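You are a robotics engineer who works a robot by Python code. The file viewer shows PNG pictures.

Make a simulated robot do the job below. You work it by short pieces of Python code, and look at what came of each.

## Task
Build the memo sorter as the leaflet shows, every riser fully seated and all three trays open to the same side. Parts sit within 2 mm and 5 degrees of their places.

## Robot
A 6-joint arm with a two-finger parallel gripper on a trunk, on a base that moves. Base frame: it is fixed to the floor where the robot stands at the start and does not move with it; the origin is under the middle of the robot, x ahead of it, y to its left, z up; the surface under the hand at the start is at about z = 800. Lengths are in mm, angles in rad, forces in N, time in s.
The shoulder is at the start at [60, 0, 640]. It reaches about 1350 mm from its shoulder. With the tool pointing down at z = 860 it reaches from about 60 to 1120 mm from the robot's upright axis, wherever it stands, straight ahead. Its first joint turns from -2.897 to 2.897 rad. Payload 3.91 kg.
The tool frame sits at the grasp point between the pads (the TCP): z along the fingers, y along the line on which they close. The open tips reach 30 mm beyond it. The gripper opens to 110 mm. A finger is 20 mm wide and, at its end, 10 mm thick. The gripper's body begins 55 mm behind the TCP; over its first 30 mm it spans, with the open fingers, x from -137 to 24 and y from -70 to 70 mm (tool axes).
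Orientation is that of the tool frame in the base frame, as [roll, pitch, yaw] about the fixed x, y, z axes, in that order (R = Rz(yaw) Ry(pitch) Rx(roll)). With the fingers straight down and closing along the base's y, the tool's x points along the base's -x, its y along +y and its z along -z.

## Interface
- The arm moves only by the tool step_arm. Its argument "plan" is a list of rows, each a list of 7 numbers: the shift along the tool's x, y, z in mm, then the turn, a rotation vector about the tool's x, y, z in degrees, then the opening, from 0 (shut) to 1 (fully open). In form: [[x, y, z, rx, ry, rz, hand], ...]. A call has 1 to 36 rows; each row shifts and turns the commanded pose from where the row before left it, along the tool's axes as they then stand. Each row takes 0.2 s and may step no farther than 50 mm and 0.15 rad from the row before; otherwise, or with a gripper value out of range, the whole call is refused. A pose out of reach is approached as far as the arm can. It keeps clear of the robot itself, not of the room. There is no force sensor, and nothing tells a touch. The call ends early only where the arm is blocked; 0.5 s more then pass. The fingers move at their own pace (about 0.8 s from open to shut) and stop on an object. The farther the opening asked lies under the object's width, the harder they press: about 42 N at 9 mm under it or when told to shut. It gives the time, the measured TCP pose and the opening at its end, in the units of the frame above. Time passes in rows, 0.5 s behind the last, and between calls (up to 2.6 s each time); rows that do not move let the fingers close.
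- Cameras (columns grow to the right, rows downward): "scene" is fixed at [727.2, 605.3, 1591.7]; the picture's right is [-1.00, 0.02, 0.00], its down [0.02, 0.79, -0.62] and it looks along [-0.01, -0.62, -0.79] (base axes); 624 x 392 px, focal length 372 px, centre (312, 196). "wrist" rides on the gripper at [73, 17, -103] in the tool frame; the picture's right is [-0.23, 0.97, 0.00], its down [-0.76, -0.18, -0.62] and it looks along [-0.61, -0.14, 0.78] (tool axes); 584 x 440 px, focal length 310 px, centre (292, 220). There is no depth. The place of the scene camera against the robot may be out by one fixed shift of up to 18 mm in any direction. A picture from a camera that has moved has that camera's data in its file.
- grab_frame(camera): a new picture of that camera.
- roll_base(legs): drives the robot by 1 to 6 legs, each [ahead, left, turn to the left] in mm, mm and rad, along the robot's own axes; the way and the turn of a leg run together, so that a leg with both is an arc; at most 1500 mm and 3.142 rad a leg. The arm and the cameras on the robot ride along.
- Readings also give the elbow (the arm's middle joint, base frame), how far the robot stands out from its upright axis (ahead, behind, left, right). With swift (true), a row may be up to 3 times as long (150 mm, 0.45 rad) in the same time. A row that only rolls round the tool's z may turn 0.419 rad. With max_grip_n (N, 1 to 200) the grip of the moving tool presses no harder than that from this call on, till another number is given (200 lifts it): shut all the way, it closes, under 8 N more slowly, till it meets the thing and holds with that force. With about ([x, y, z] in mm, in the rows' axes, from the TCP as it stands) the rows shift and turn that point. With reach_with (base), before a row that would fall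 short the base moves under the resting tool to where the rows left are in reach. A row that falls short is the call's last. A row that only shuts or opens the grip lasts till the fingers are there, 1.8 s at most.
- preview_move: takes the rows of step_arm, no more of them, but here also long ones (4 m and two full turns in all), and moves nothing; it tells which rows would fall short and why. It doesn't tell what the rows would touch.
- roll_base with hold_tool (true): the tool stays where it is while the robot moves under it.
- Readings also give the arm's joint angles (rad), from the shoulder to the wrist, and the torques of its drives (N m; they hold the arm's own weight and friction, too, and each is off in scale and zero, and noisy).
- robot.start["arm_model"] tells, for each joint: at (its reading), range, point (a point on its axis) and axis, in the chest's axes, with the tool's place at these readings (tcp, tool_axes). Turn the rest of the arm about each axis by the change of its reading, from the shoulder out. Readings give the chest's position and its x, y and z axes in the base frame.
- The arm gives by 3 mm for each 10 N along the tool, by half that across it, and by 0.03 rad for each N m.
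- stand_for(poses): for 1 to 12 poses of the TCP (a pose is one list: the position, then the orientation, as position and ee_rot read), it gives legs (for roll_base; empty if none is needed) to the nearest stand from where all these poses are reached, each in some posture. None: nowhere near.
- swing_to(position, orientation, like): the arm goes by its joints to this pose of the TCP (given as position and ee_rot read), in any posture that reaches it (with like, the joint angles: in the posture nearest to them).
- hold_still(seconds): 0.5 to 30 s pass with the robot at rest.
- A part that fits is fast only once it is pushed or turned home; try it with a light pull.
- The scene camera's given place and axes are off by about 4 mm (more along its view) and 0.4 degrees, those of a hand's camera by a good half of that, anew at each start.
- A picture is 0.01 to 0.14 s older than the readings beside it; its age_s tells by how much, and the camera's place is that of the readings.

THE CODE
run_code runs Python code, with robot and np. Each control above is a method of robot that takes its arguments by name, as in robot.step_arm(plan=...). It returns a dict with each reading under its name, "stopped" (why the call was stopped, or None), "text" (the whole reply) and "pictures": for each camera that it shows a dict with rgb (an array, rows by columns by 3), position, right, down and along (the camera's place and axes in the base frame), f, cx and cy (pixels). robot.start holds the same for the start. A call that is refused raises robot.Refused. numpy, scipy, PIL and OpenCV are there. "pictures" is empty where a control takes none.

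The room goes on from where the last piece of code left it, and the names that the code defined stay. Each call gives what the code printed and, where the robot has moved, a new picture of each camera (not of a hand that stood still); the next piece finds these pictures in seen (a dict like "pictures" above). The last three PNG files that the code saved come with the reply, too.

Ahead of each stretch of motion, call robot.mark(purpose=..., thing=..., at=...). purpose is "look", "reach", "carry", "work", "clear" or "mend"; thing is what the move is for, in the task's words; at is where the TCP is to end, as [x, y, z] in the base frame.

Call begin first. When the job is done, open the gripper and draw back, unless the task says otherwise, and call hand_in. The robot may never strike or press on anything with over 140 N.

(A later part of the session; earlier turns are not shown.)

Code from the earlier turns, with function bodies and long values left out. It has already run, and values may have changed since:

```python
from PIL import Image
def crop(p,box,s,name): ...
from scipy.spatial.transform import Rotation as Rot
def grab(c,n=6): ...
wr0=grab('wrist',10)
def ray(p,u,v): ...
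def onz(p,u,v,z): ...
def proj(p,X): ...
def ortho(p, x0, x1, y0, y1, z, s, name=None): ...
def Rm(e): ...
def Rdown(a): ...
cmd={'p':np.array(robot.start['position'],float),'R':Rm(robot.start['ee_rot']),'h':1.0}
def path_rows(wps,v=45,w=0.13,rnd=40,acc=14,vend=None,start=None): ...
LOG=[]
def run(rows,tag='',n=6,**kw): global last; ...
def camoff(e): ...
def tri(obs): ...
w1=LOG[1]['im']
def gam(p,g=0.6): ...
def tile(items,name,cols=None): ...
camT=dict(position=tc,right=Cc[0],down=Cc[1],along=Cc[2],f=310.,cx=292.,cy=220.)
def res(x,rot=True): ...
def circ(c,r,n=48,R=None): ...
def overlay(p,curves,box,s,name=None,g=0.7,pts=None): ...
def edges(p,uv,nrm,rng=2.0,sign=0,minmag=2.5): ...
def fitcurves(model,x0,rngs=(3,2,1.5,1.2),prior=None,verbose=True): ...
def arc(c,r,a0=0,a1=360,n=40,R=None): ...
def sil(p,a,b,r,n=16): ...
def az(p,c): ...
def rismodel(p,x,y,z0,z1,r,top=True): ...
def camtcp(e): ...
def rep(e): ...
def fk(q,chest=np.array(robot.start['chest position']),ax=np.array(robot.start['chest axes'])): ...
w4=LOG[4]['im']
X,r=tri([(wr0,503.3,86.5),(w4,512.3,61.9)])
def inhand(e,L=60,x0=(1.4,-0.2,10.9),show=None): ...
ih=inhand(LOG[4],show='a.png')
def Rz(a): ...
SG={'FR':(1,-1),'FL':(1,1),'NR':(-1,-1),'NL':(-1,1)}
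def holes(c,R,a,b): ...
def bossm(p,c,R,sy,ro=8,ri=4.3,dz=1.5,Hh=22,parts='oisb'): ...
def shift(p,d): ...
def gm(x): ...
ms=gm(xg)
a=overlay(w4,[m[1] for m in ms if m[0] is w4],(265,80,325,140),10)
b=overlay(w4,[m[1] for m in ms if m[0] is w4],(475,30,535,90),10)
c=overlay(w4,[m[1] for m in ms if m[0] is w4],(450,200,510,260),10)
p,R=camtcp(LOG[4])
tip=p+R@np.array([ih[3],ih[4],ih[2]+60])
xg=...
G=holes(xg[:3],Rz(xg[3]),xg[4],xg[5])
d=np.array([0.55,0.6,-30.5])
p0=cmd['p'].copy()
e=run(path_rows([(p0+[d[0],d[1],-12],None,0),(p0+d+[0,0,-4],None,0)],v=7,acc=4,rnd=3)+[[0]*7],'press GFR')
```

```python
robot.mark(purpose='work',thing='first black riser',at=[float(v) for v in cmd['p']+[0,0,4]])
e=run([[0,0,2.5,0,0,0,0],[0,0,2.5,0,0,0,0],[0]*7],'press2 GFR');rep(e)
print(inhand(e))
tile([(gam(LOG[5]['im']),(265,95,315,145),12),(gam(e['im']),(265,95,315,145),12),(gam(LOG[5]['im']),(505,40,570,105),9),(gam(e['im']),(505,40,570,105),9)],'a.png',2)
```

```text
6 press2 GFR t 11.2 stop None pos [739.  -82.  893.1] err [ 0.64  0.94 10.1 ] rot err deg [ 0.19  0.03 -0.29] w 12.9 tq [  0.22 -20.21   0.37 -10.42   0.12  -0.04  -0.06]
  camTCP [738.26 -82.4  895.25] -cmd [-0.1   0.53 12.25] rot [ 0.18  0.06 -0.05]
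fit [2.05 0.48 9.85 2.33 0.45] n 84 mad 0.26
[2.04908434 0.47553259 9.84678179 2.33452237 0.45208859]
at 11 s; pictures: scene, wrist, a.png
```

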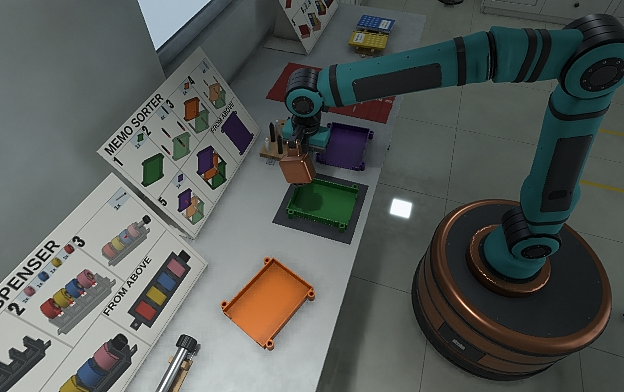

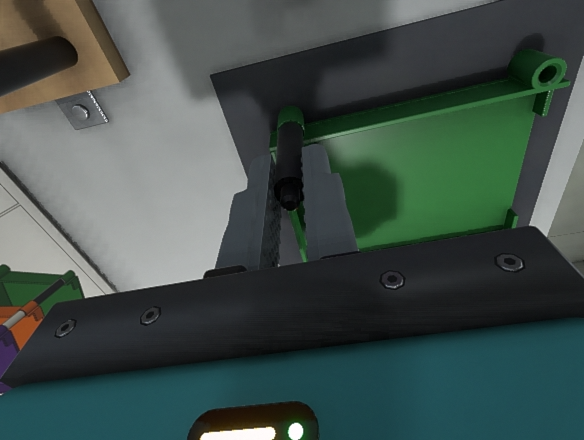

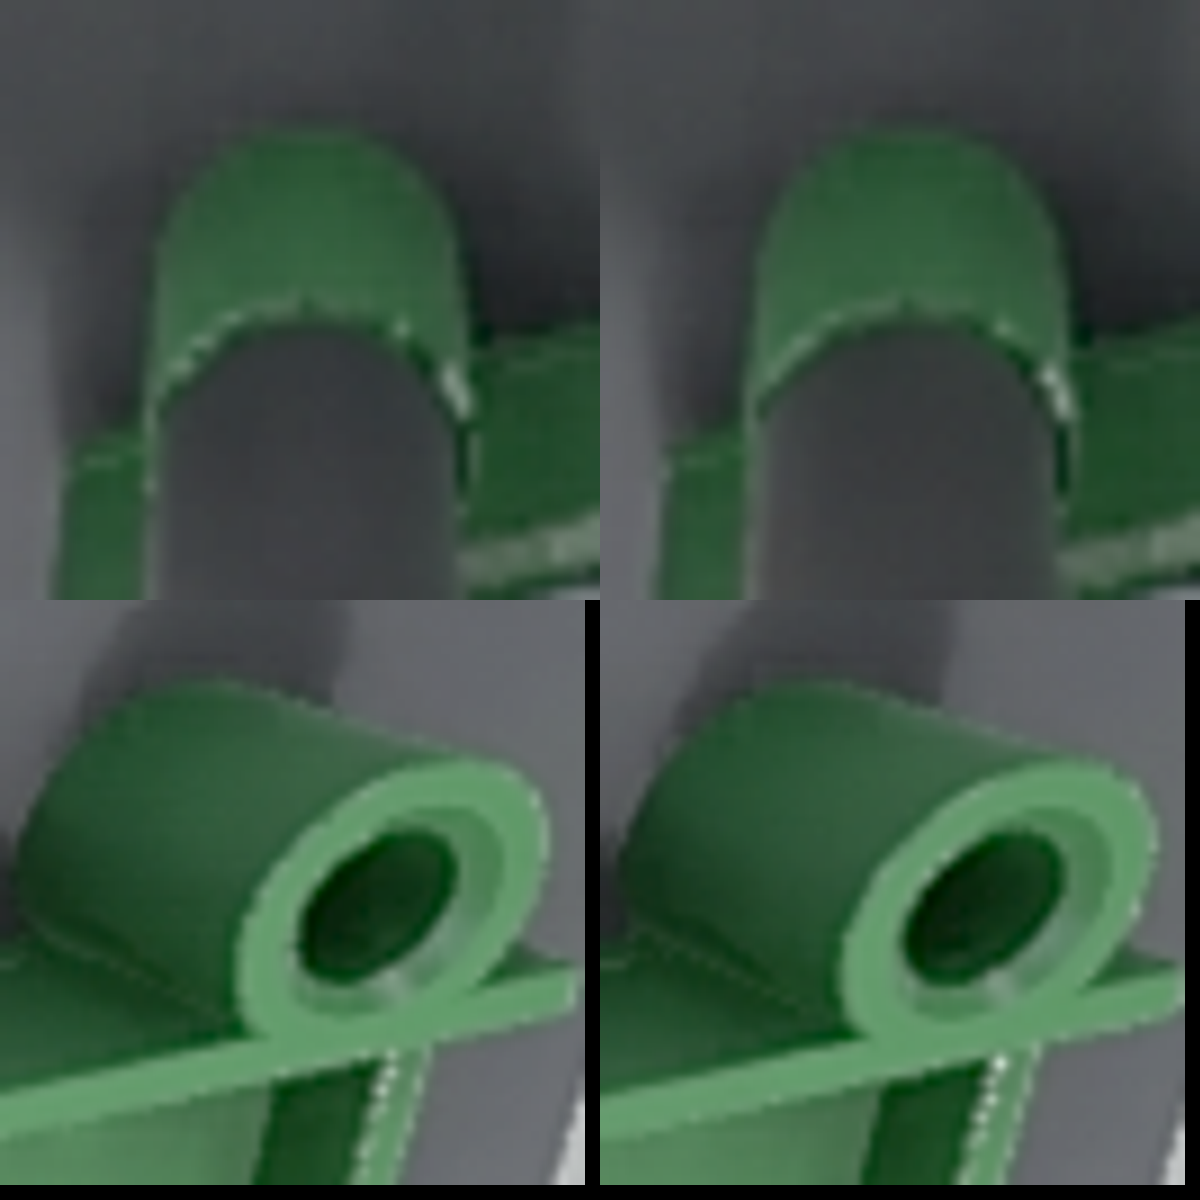

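```python
robot.mark(purpose='work',thing='first black riser',at=[float(v) for v in cmd['p']+[0,0,12.5]])
e=run([[0,0,-6,0,0,0,0],[0,0,-4,0,0,0,0],[0,0,-2.5,0,0,0,0],[0]*7],'pull GFR');rep(e)
print(inhand(e))
tile([(gam(LOG[6]['im']),(265,95,315,145),12),(gam(e['im']),(265,95,315,145),12),(gam(LOG[6]['im']),(505,40,570,105),9),(gam(e['im']),(505,40,570,105),9),],'a.png',2)
tile([(gam(LOG[6]['im']),(190,55,320,165),6),(gam(e['im']),(190,55,320,165),6)],'b.png',2)
```

```text
7 pull GFR t 12.2 stop None pos [738.6 -82.5 896.8] err [0.24 0.44 1.3 ] rot err deg [ 0.1   0.12 -0.29] w 12.9 tq [ 1.600e-01 -3.347e+01  4.500e-01 -2.134e+01  1.300e-01  1.500e-01
 -2.000e-02]
  camTCP [738.67 -82.22 897.51] -cmd [0.31 0.72 2.01] rot [ 0.24  0.07 -0.09]
fit [1.590e+00 3.600e-01 1.065e+01 1.660e+00 1.000e-02] n 76 mad 0.24
[ 1.59125306  0.35926275 10.64884181  1.65785491  0.01142741]
at 12 s; pictures: scene, wrist, a.png, b.png
```

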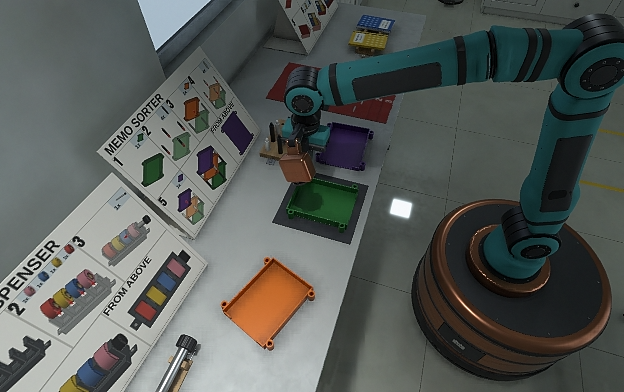

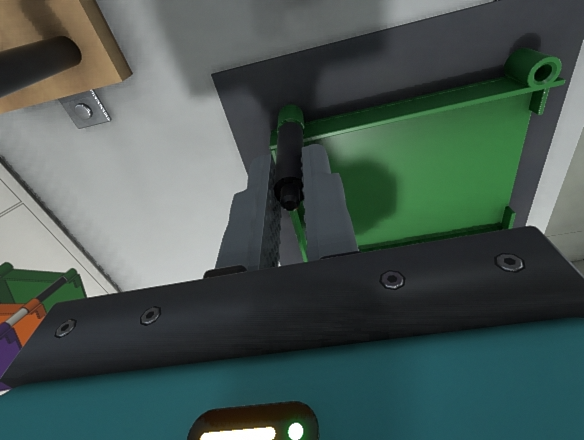

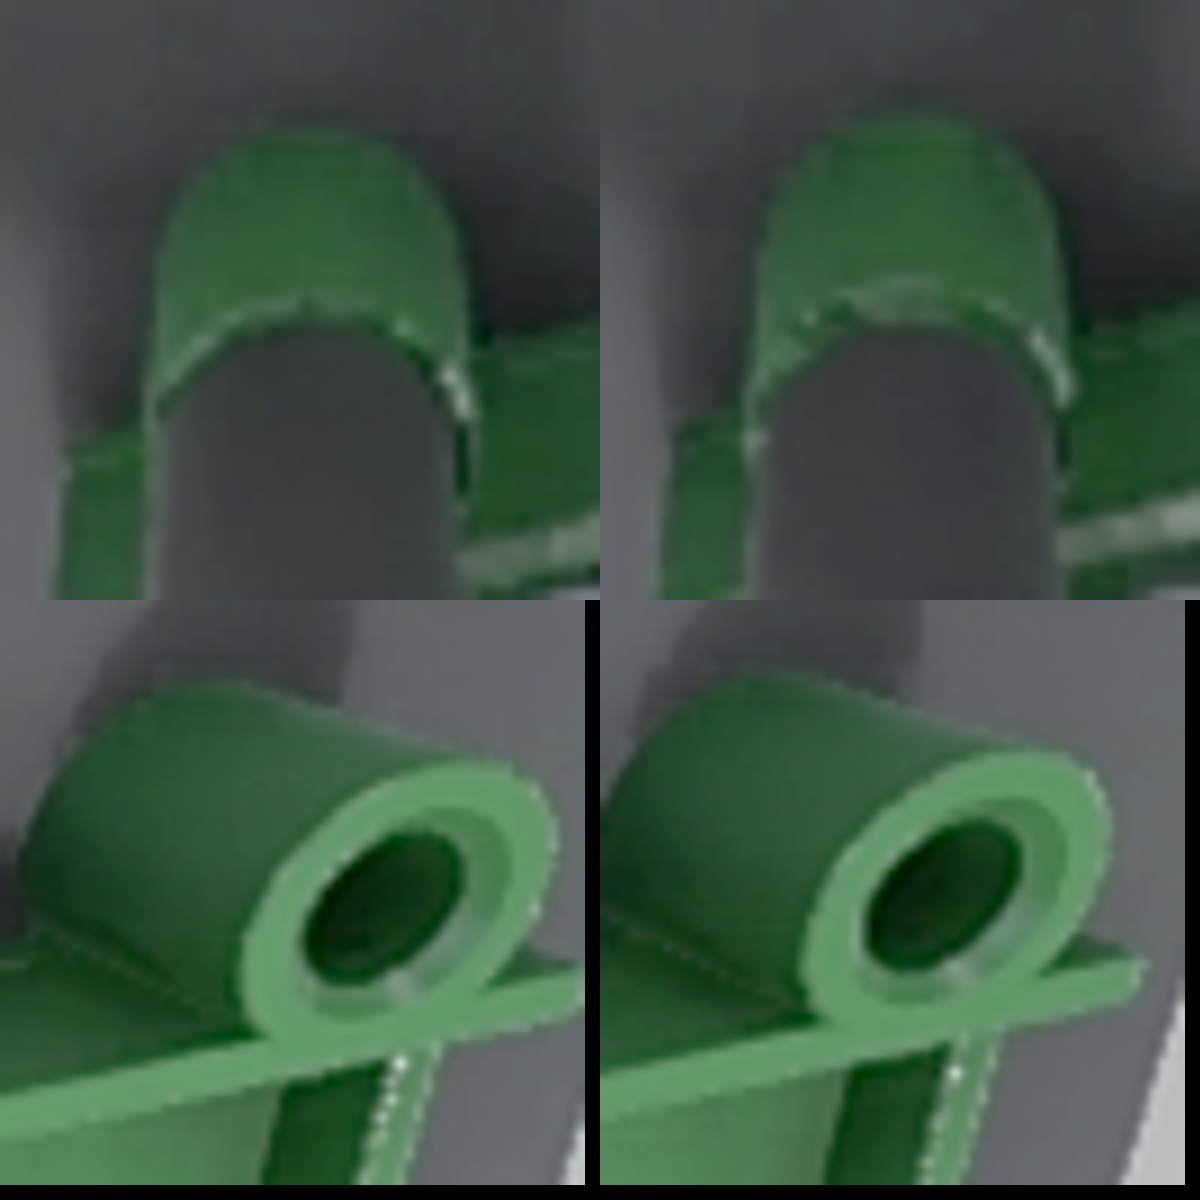

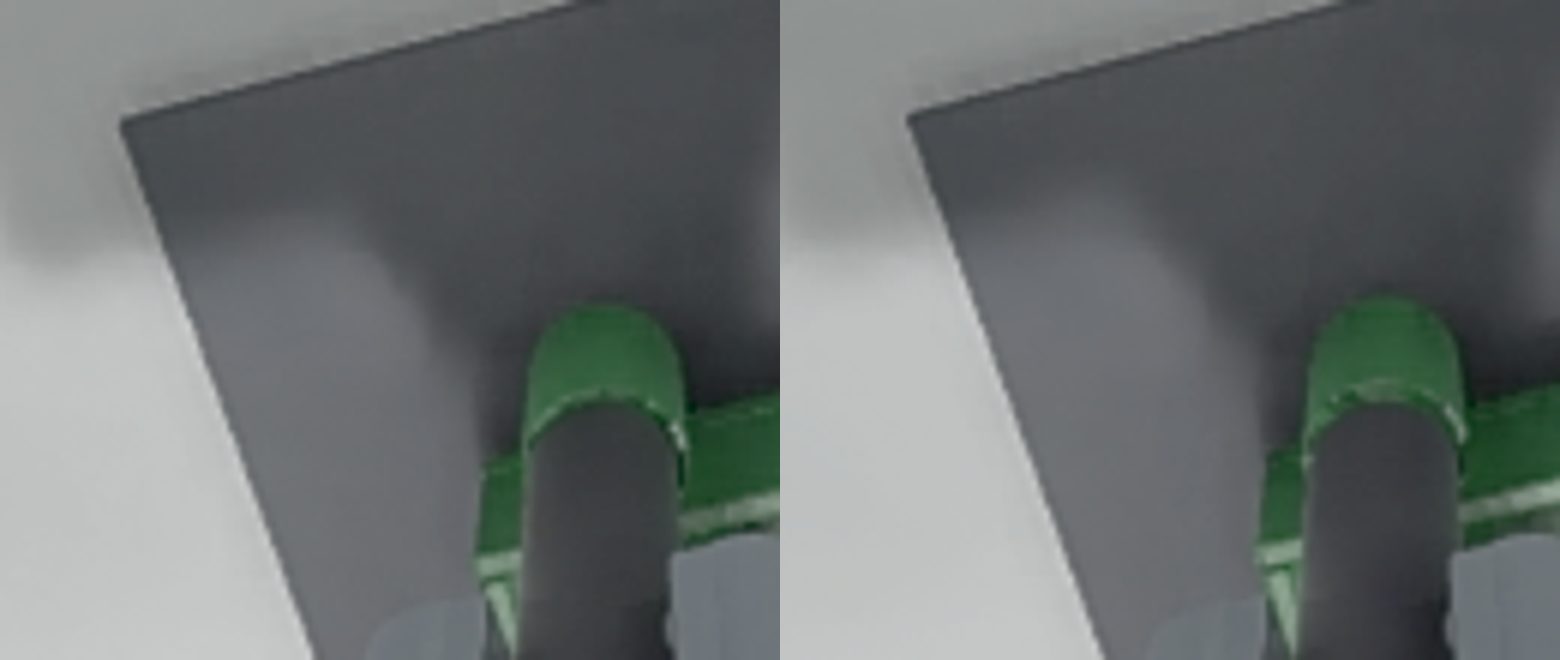

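```python
p0=cmd['p'].copy(); seatz=892.3
robot.mark(purpose='work',thing='first black riser',at=[float(p0[0]),float(p0[1]),seatz])
def zrows(zs,h=None):
    rows=[];z=cmd['p'][2]
    for k in zs:
        d=cmd['R'].T@np.array([0,0,k-z]);z=k
        rows.append([float(d[0]),float(d[1]),float(d[2]),0,0,0,cmd['h'] if h is None else h])
    return rows
e=run(zrows([900,905,906,903,898,893,888,883,879,876,875,875,875]),'press3 GFR');rep(e)
print(inhand(e))
tile([(gam(LOG[6]['im']),(265,95,315,145),12),(gam(e['im']),(265,95,315,145),12),(gam(LOG[6]['im']),(505,40,570,105),9),(gam(e['im']),(505,40,570,105),9),],'a.png',2)
```

```text
8 press3 GFR t 15.1 stop None pos [739.8 -82.7 892.9] err [ 1.44  0.24 17.9 ] rot err deg [-0.16 -0.28 -0.29] w 12.9 tq [-1.1  -8.23  0.56  0.05  0.48 -0.15 -0.04]
  camTCP [738.25 -83.18 894.58] -cmd [-0.11 -0.24 19.58] rot [-0.07 -0.36 -0.11]
fit [ 1.7   0.39 10.25  1.7   0.5 ] n 82 mad 0.27
[ 1.69651261  0.39497382 10.2475847   1.70076554  0.49964575]
at 15 s; pictures: scene, wrist, a.png
```

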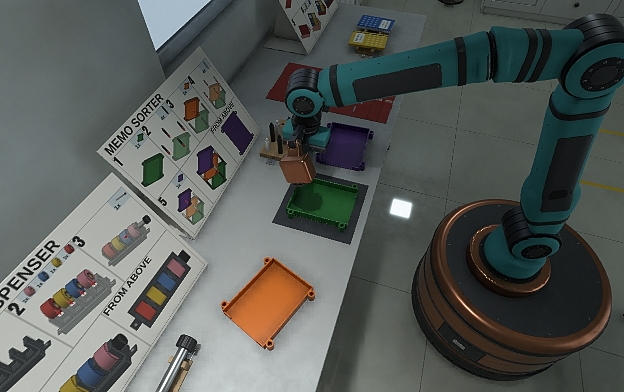

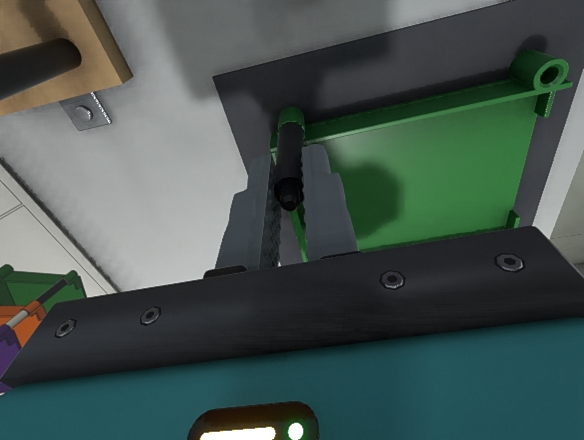

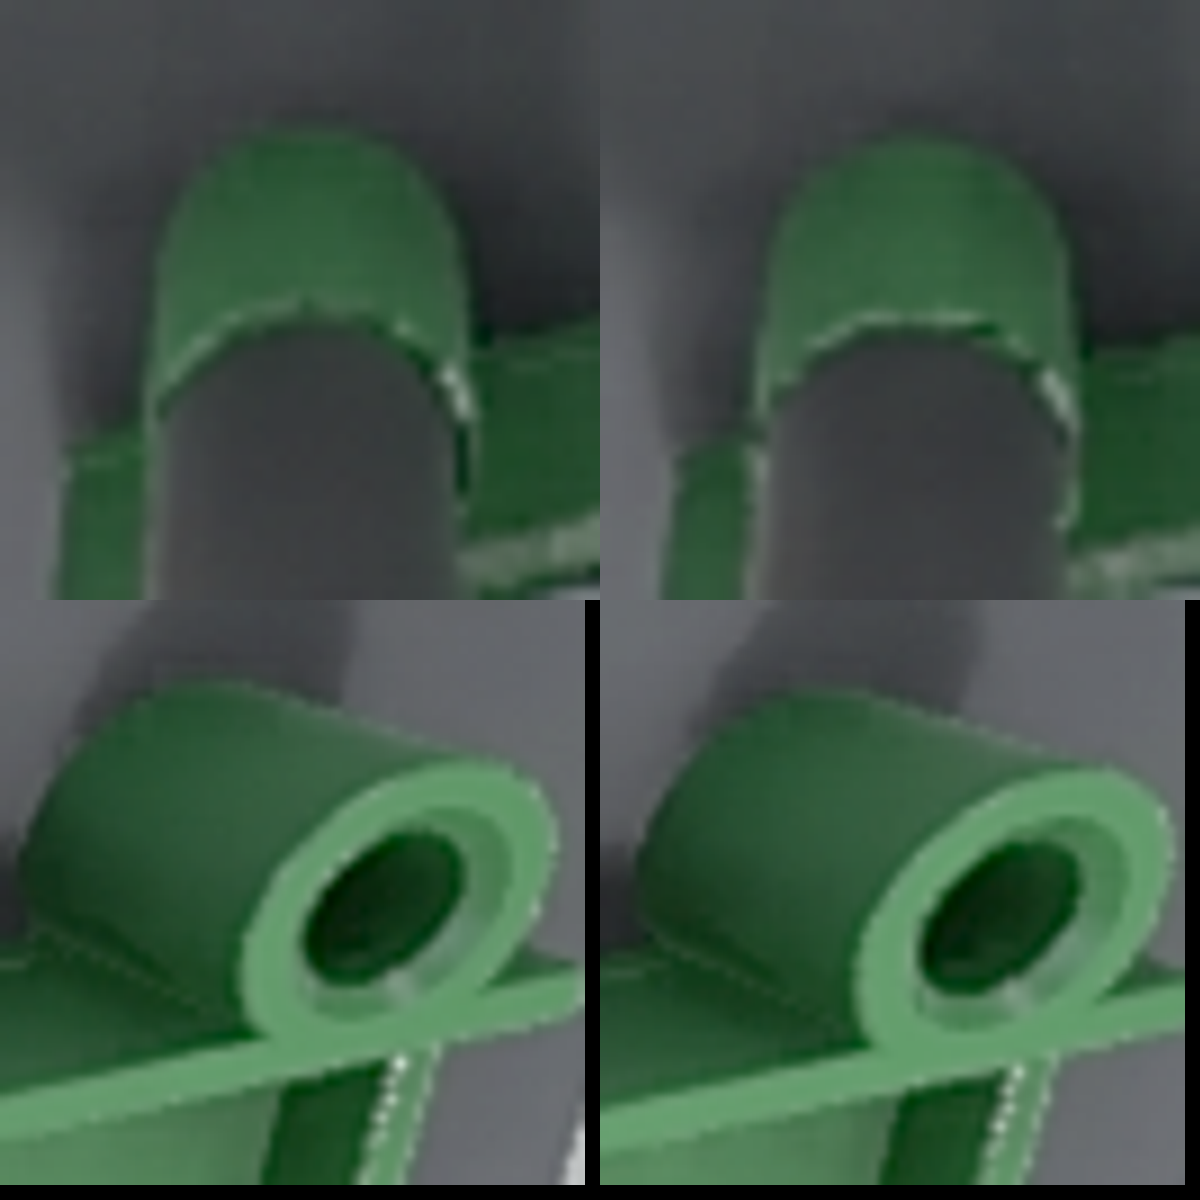

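```python
robot.mark(purpose='work',thing='first black riser',at=[float(p0[0]),float(p0[1]),894.5])
e=run(zrows([882,889,893,894.3,894.3]),'pull2 GFR');rep(e)
print(inhand(e))
tile([(gam(LOG[i]['im']),(265,95,315,145),10) for i in (7,8,9)]+[(gam(LOG[i]['im']),(510,40,570,100),8.33) for i in (7,8,9)],'a.png',3)
```

```text
9 pull2 GFR t 16.3 stop None pos [739.5 -81.8 895.6] err [1.14 1.14 1.3 ] rot err deg [ 0.1  -0.07 -0.29] w 12.9 tq [ 8.000e-02 -3.327e+01  4.400e-01 -2.146e+01  1.500e-01  1.100e-01
 -1.000e-02]
  camTCP [739.04 -83.24 895.32] -cmd [ 0.68 -0.3   1.02] rot [ 0.   -0.03 -0.08]
fit [2.1  0.47 9.25 3.03 0.84] n 80 mad 0.23
[2.09813381 0.47073996 9.24535543 3.02967229 0.83692899]
at 16 s; pictures: scene, wrist, a.png
```

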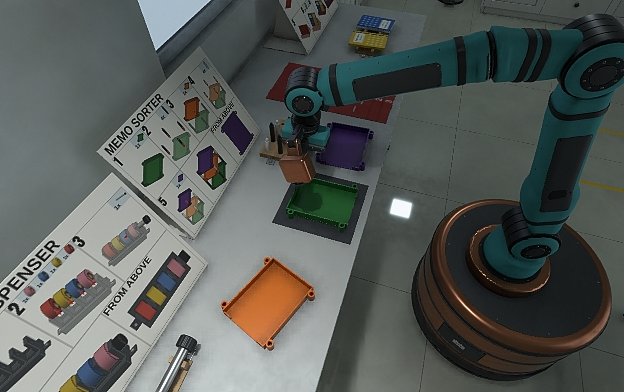

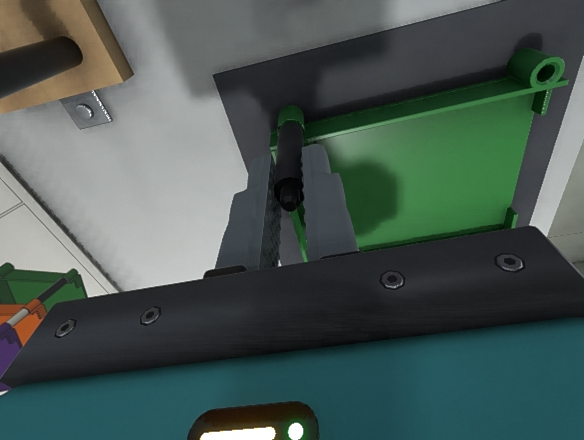

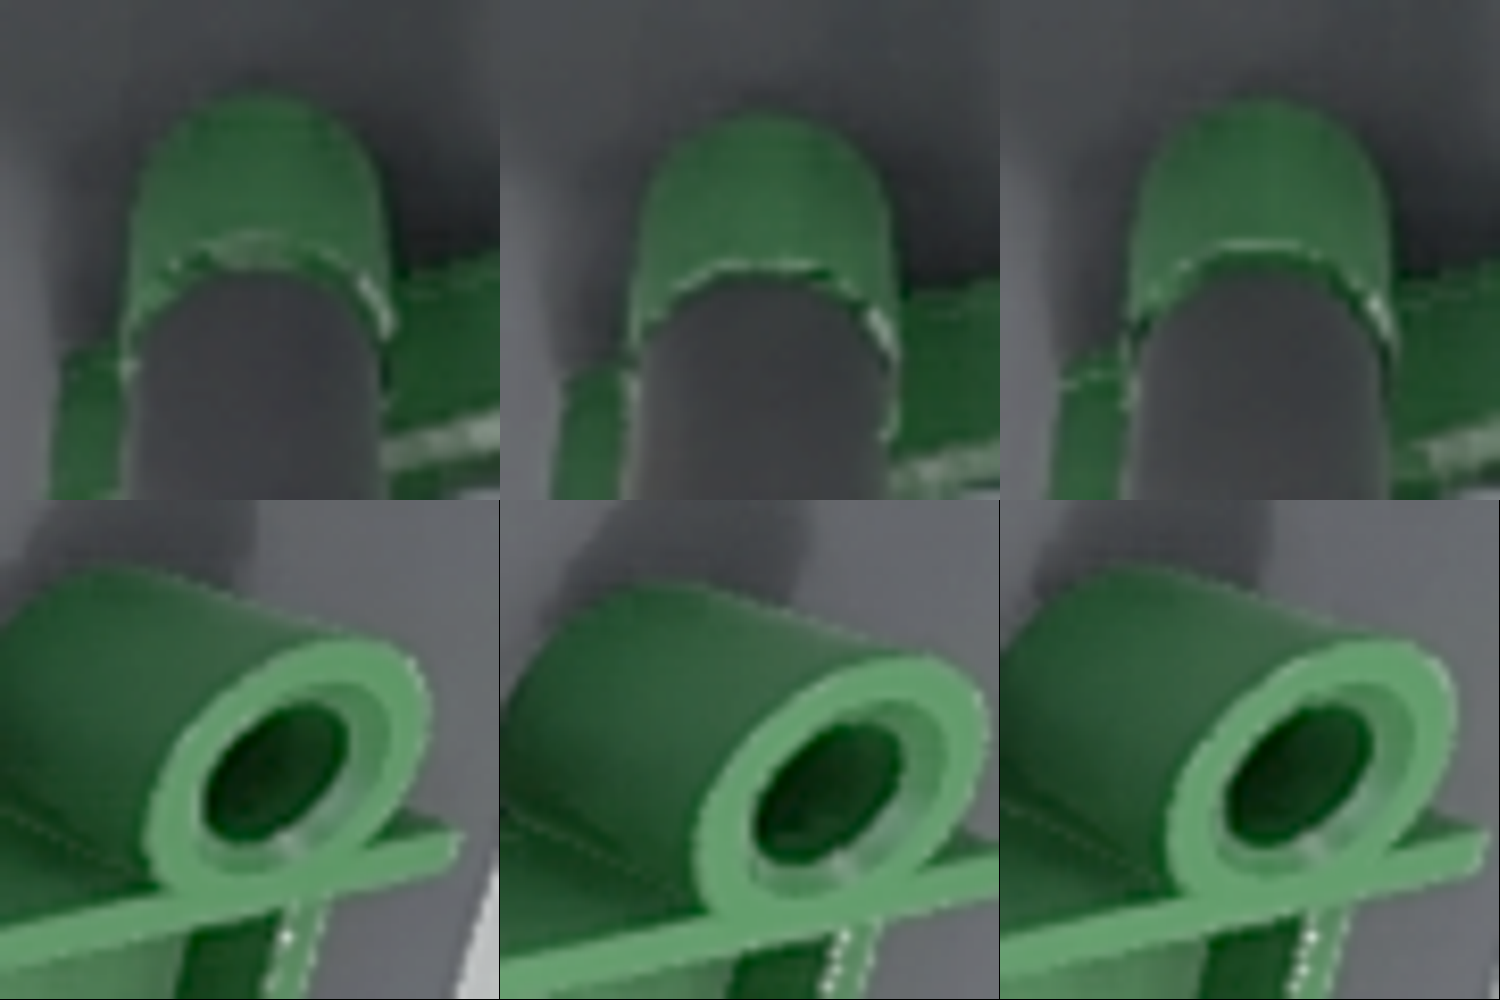

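```python
ang=np.radians(70.5);V=np.array([np.cos(ang),np.sin(ang),0]);Uu=np.array([np.sin(ang),-np.cos(ang),0])
RK={}
for i in range(4):
    RK[('Fb4','Fp3','Fb2','Fp1')[i]]=np.array([811.9,-306.3,813.8])+V*40*i
    RK[('Np4','Nb3','Np2','Nb1')[i]]=np.array([811.9,-306.3,813.8])+V*40*i-Uu*40
print(RK)
def rc(p,k):
    L=60 if k[1]=='b' else 34
    return [m[1] for m in rismodel(p,RK[k][0],RK[k][1],813.8,813.8+L,7)]
overlay(w4,rc(w4,'Nb1'),(0,10,150,110),7,'a.png')
overlay(w1,sum([rc(w1,k) for k in RK],[]),(250,60,380,250),6,'b.png');
x,T=fitcurves(lambda x:rismodel(w4,x[0],x[1],x[2],x[2]+60,7),RK['Nb1'])
```

```text
{'Fb4': array([ 811.9, -306.3,  813.8]), 'Np4': array([ 774.19434036, -292.94772563,  813.8       ]), 'Fp3': array([ 825.25227437, -268.59434036,  813.8       ]), 'Nb3': array([ 787.54661473, -255.24206599,  813.8       ]), 'Fb2': array([ 838.60454874, -230.88868071,  813.8       ]), 'Np2': array([ 800.8988891 , -217.53640634,  813.8       ]), 'Fp1': array([ 851.95682311, -193.18302107,  813.8       ]), 'Nb1': array([ 814.25116346, -179.8307467 ,  813.8       ])}
fit [ 814.62 -179.91  812.48] n 72 mad 0.24
at 16 s; pictures: a.png, b.png
```

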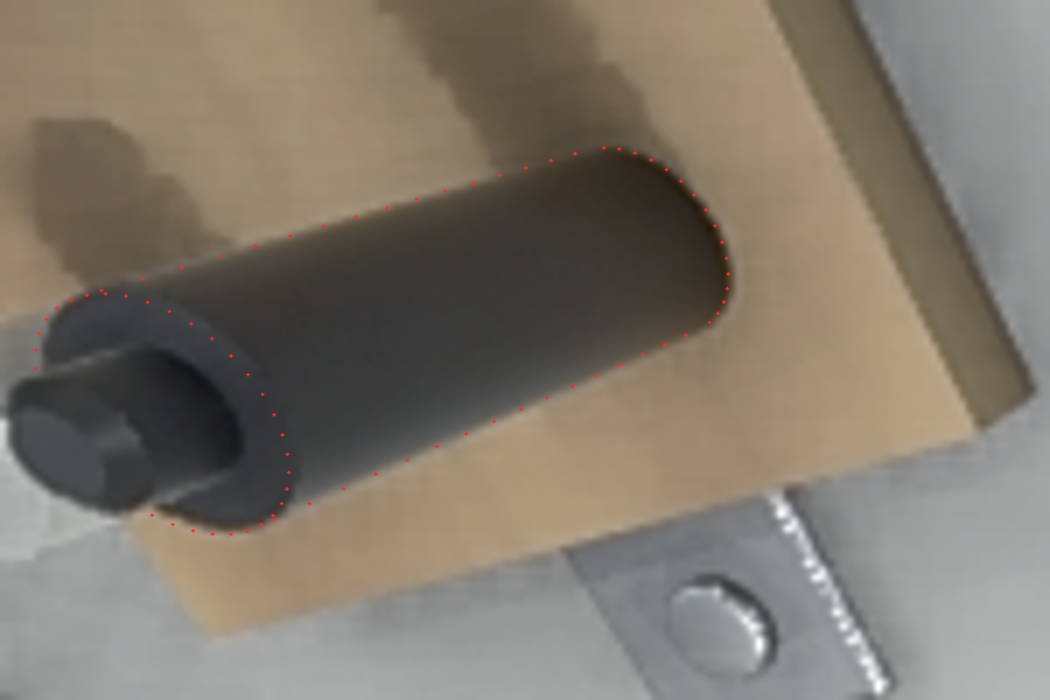

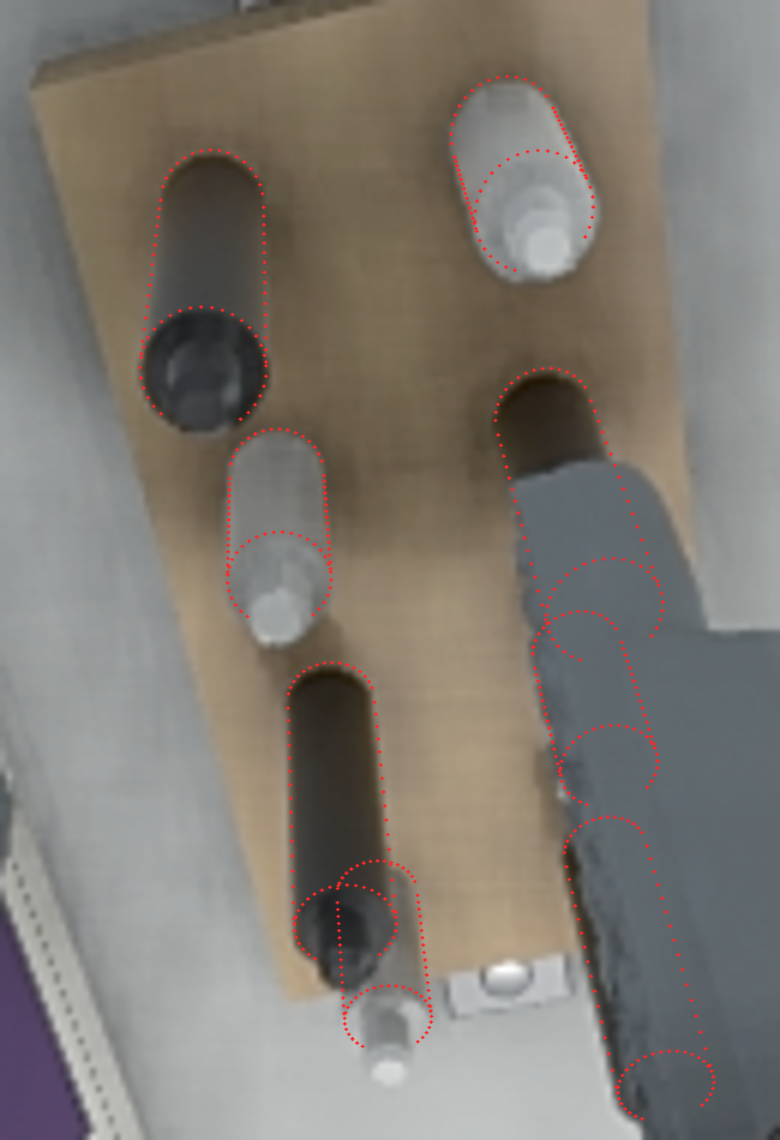

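```python
HO=0.27
def fl(v): return [float(x) for x in v]
def hold(h): return [[0,0,0,0,0,0,h]]
robot.mark(purpose='work',thing='first black riser',at=fl([p0[0],p0[1],892.3]))
e=run(zrows([890.5,887.5,887.5]),'seat GFR',n=0)
robot.mark(purpose='clear',thing='first black riser',at=fl([p0[0],p0[1],945]))
e=run(hold(HO),'release GFR');rep(e)
def goto_riser(k,name,zt,zg):
    p0=cmd['p'].copy();t=RK[k].copy();t[2]=zg
    robot.mark(purpose='reach',thing=name,at=fl(t))
    e=run(path_rows([((p0[0],p0[1],zt),None,HO),((t[0],t[1],zt),None,HO),(t,None,HO)],rnd=[22,25]),'at '+k);rep(e)
    return e
e=goto_riser('Nb1','second black riser',955,882.5)
ih=inhand(e,x0=(0.6,0,11),show='a.png')
tile([(gam(LOG[i]['im']),(265,95,315,145),10) for i in (8,11)],'b.png')
```

```text
10 seat GFR t 17.0 stop None pos [738.4 -82.3 892.7] err [0.04 0.64 5.2 ] rot err deg [ 0.02 -0.29 -0.35] w 12.9 tq [  0.64 -27.46   0.4  -16.29   0.09   0.13  -0.1 ]
11 release GFR t 17.8 stop None pos [737.1 -82.4 889.2] err [-1.26  0.54  1.7 ] rot err deg [ 0.06 -0.18 -0.35] w 29.8 tq [  0.41 -32.65   0.37 -21.3    0.28   0.14  -0.09]
  camTCP [738.07 -81.3  889.8 ] -cmd [-0.29  1.64  2.3 ] rot [ 0.1  -0.13 -0.13]
12 at Nb1 t 19.8 stop None pos [ 813.1 -179.   882.2] err [-1.15  0.83 -0.3 ] rot err deg [ 0.14  0.05 -0.23] w 29.8 tq [ 5.100e-01 -4.180e+01  3.400e-01 -2.095e+01  3.300e-01  1.000e-02
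 -1.100e-01]
  camTCP [ 813.45 -180.78  884.24] -cmd [-0.8  -0.95  1.74] rot [ 0.08 -0.08 -0.19]
fit [ 1.00e-02 -1.21e+00  1.15e+01 -3.00e-02 -1.15e+00] n 91 mad 0.18
at 20 s; pictures: scene, wrist, a.png, b.png
```

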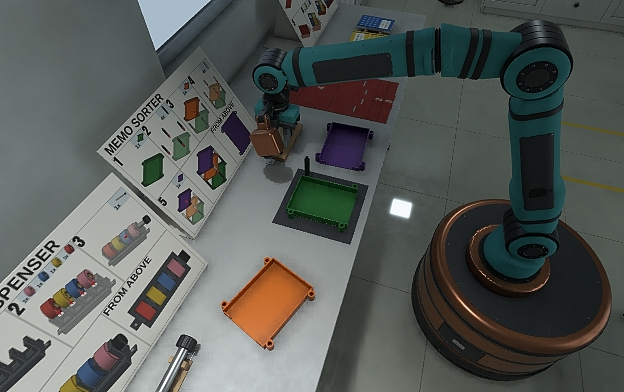

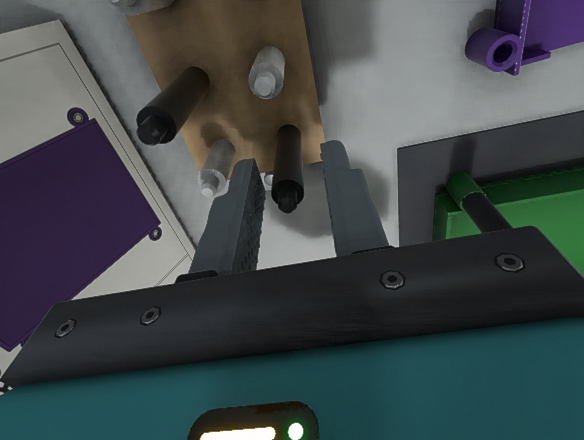

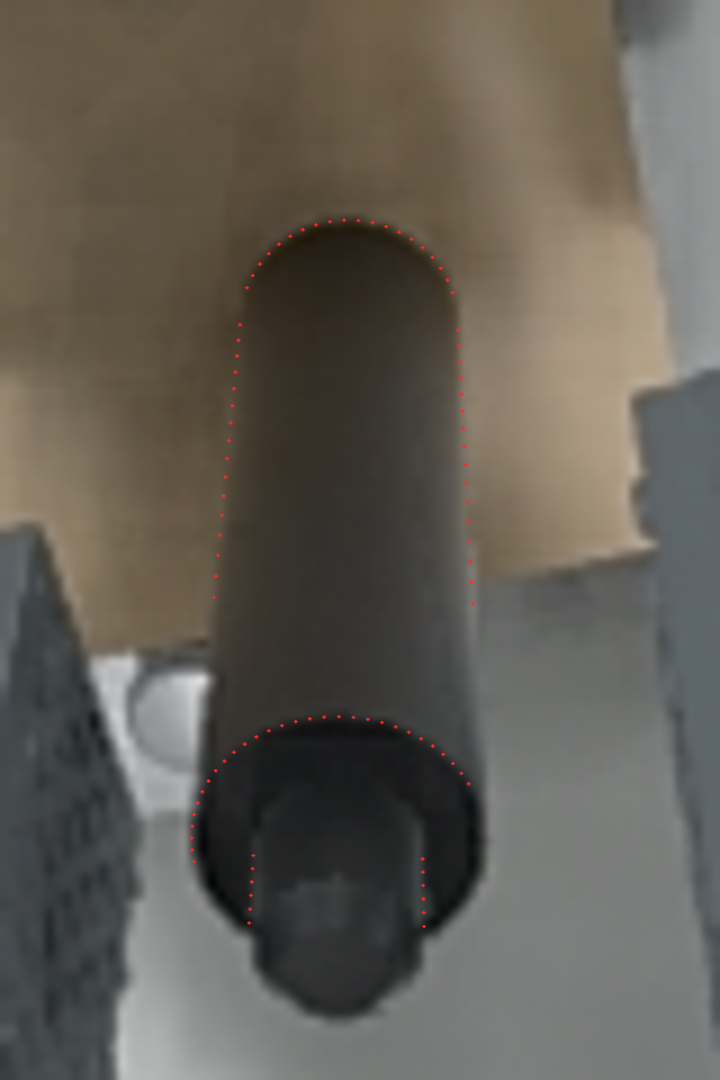

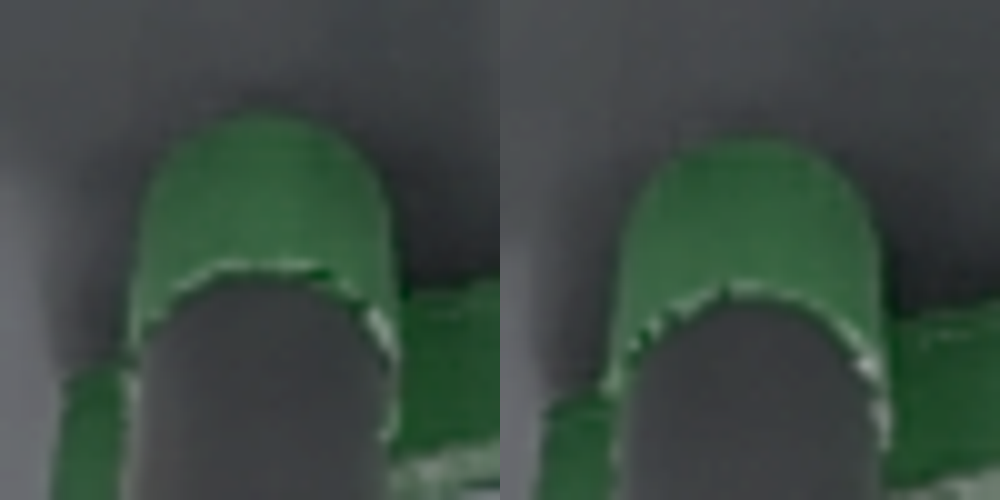

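```python
def grip_carry(ih,name,tgt,zt,L,zh=16,rnd=(20,30),via=None):
    dy=ih[1]-0.3
    rows=([[0,float(dy),0,0,0,0,HO]] if abs(dy)>0.7 else [])+hold(0)
    robot.mark(purpose='reach',thing=name,at=fl(cmd['p']))
    run(rows,'grip',n=0)
    off=cmd['R']@np.array([ih[0],0.2,ih[2]+L]); seat=np.array(tgt)-off
    robot.mark(purpose='carry',thing=name,at=fl(seat))
    p0=cmd['p'].copy();t=seat+[0,0,11+zh]
    wps=[((p0[0],p0[1],zt),None,0)]+[((v[0],v[1],zt),None,0) for v in (via or [])]+([((t[0],t[1],zt),None,0)] if zt>t[2]+8 else [])+[(t,None,0)]
    e=run(path_rows(wps,rnd=[rnd[0]]+[rnd[1]]*4),'hover');rep(e)
    return e
def align(e,c0,sy,ih0,L,yaw=-19.5,extra=(),show=True):
    ih=inhand(e,L,ih0[:3]);p=e['im'];R=Rz(yaw)
    def mod(x):
        m=bossm(p,x[:3],R,sy,ri=4.1,dz=1.1,Hh=23.6,parts='os'+('b' if sy<0 else ''))
        d=R.T@(p['position']-x[:3]);A=np.degrees(np.arctan2(d[1],d[0]))
        m.append((p,*arc(x[:3]-[0,0,1.1],4.1,A-110,A+110,16,R),0))
        return m
    x,T=fitcurves(mod,c0,rngs=(3,2,1.5,1.2),prior=lambda x:[(x[2]-c0[2])*3])
    pt,Rt=camtcp(e);tip=pt+Rt@np.array([ih[3],ih[4],ih[2]+L])
    print('hole',x.round(2),'riser end',tip.round(2),'delta',(x-tip).round(2))
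    a=np.array(ih[:3]);b=np.array([ih[3],ih[4],ih[2]+L])
    overlay(p,[m[1] for m in mod(x)]+[circ(pt+Rt@a,7,30),circ(pt+Rt@b,7,30)],(250,85,335,225),8,'a.png')
    return x-tip,x
e=grip_carry(ih,'second black riser',G['FL'],930,60)
d,hx=align(e,G['FL'],1,ih,60)
```

```text
13 grip t 20.6 stop None pos [ 815.6 -180.2  884.8] err [-0.07  0.13  2.3 ] rot err deg [ 0.25  0.01 -0.23] w 12.5 tq [-4.200e-01 -4.159e+01  4.400e-01 -2.077e+01  1.600e-01  1.000e-02
 -3.000e-02]
14 hover t 23.4 stop None pos [784.7  44.3 922.1] err [3.22 1.66 1.86] rot err deg [ 0.14  0.05 -0.23] w 12.5 tq [ 5.400e-01 -3.666e+01  3.700e-01 -2.098e+01  1.500e-01 -3.000e-02
 -8.000e-02]
  camTCP [783.76  43.07 923.62] -cmd [2.28 0.43 3.38] rot [ 0.19 -0.02 -0.11]
fit [ 0.25  0.24 11.35  0.31  0.56] n 80 mad 0.19
fit [781.74  41.3  821.74] n 56 mad 0.21
hole [781.74  41.3  821.74] riser end [783.15  43.19 852.27] delta [ -1.41  -1.89 -30.52]
at 23 s; pictures: scene, wrist, a.png
```

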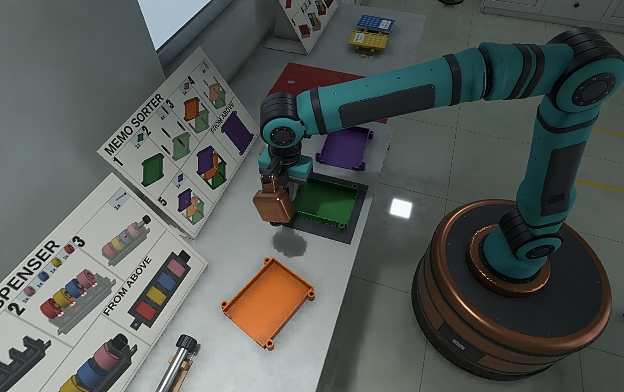

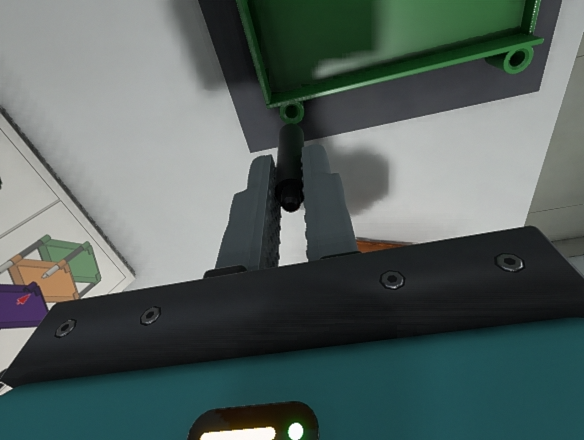

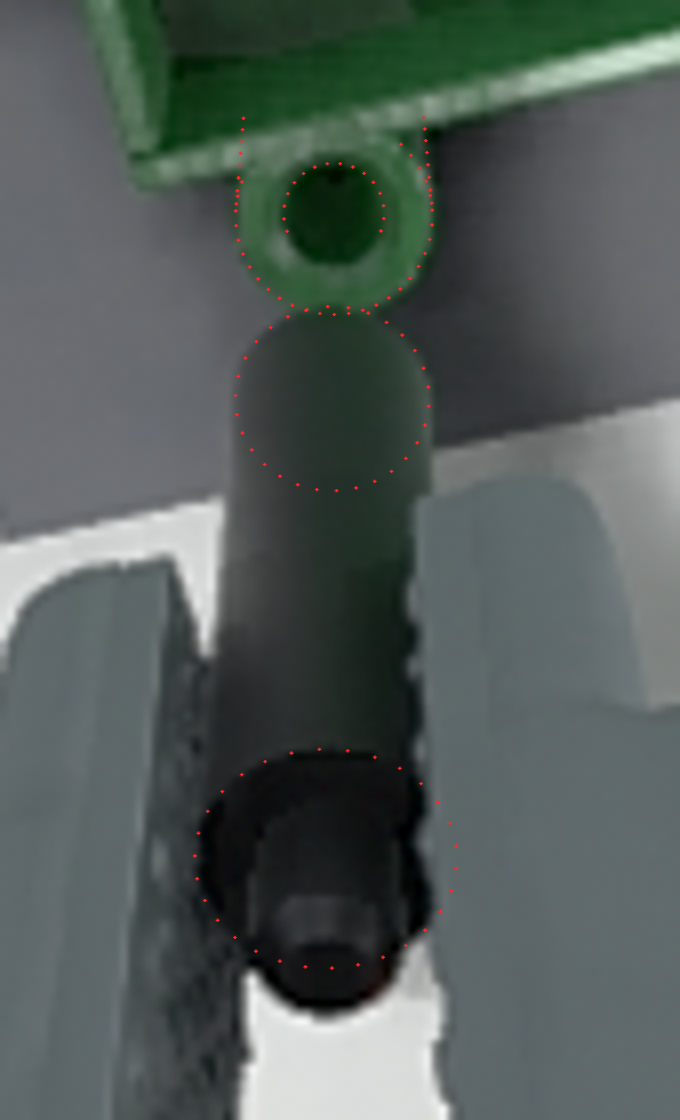

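```python
A_,B_=68.0,66.6
def align2(e,key,others,c0,ih0,L,yaw=-19.5,zsig=1.0):
    ih=inhand(e,L,ih0[:3]);p=e['im']
    def mod(x):
        R=Rz(x[3]);m=[]
        for k in [key]+list(others):
            c=x[:3]+R@np.array([(SG[k][0]-SG[key][0])*A_,(SG[k][1]-SG[key][1])*B_,0]);sy=SG[k][1]
            d=R.T@(p['position']-c);A=np.degrees(np.arctan2(d[1],d[0]))
            m+=bossm(p,c,R,sy,ri=4.1,dz=1.1,Hh=23.6,parts='o'+('sb' if sy<0 else ''))
            if k==key: m.append((p,*arc(c-[0,0,1.1],4.1,A-110,A+110,16,R),0))
            elif k in empt: m.append((p,*arc(c-[0,0,1.1],4.1,0,360,20,R),0))
        return m
    empt=others
    x,T=fitcurves(mod,np.r_[c0,yaw],rngs=(4,3,2,1.5,1.2),prior=lambda x:[(x[2]-c0[2])*0.5/zsig,(x[3]-yaw)*1])
    pt,Rt=camtcp(e);tip=pt+Rt@np.array([ih[3],ih[4],ih[2]+L])
    print('hole',x.round(2),'riser end',tip.round(2),'delta',(x[:3]-tip).round(2))
    a=np.array(ih[:3]);b=np.array([ih[3],ih[4],ih[2]+L])
    overlay(p,[m[1] for m in mod(x)]+[circ(pt+Rt@a,7,30),circ(pt+Rt@b,7,30)],(250,10,584,225),4.5,'a.png')
    return x[:3]-tip,x
d,hx=align2(e,'FL',['NL'],G['FL'],ih,60)
```

```text
fit [ 0.25  0.24 11.35  0.31  0.56] n 80 mad 0.19
fit [781.45  40.76 823.21 -19.43] n 94 mad 0.17
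hole [781.45  40.76 823.21 -19.43] riser end [783.15  43.19 852.27] delta [ -1.7   -2.43 -29.06]
at 23 s; pictures: a.png
```

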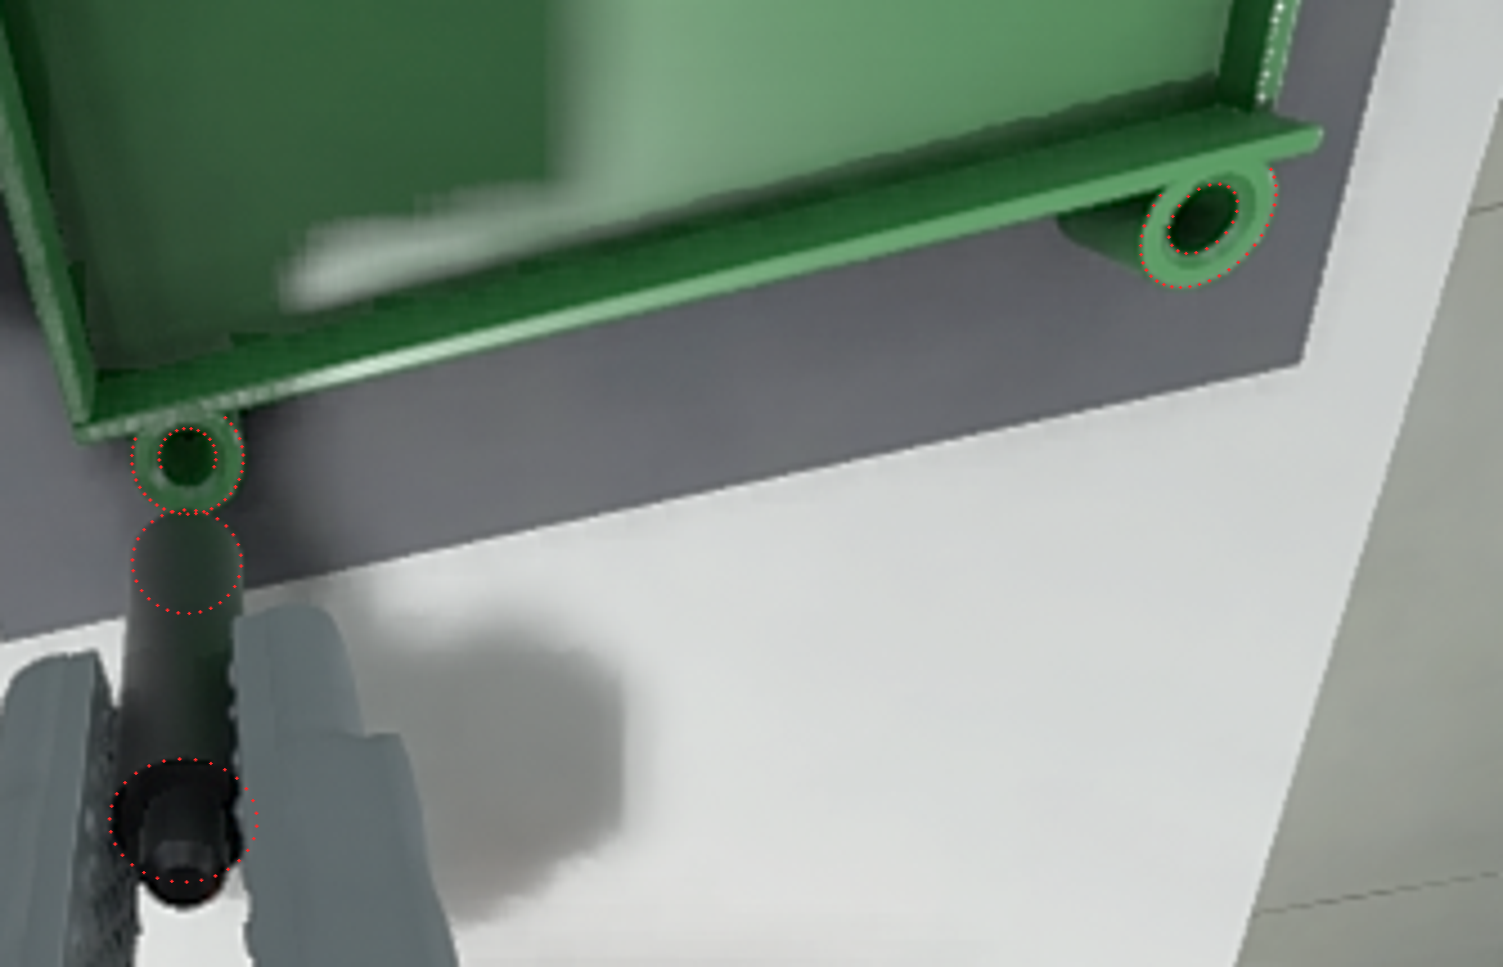

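```python
def insert(d,name,ih0,L,over=6):
    p0=cmd['p'].copy()
    robot.mark(purpose='work',thing=name,at=fl(p0+d))
    e=run(path_rows([(p0+[d[0],d[1],-7],None,0),(p0+d+[0,0,-over],None,0)],v=8,acc=4,rnd=3),'press');rep(e)
    inhand(e,L,ih0[:3])
    return e
e=insert(d,'second black riser',ih,60)
crop(gam(e['im']),(250,85,335,225),8,'a.png')
```

```text
15 press t 24.9 stop None pos [781.2  40.4 893.5] err [1.42 0.2  8.32] rot err deg [ 0.11 -0.38 -0.29] w 12.5 tq [ 1.000e-02 -2.487e+01  2.900e-01 -1.147e+01  6.000e-02  2.700e-01
 -1.000e-02]
  camTCP [781.54  39.28 894.81] -cmd [ 1.76 -0.92  9.63] rot [ 0.2  -0.4  -0.13]
fit [ 0.06  0.22 11.5  -0.04  0.65] n 79 mad 0.2
at 25 s; pictures: scene, wrist, a.png
```

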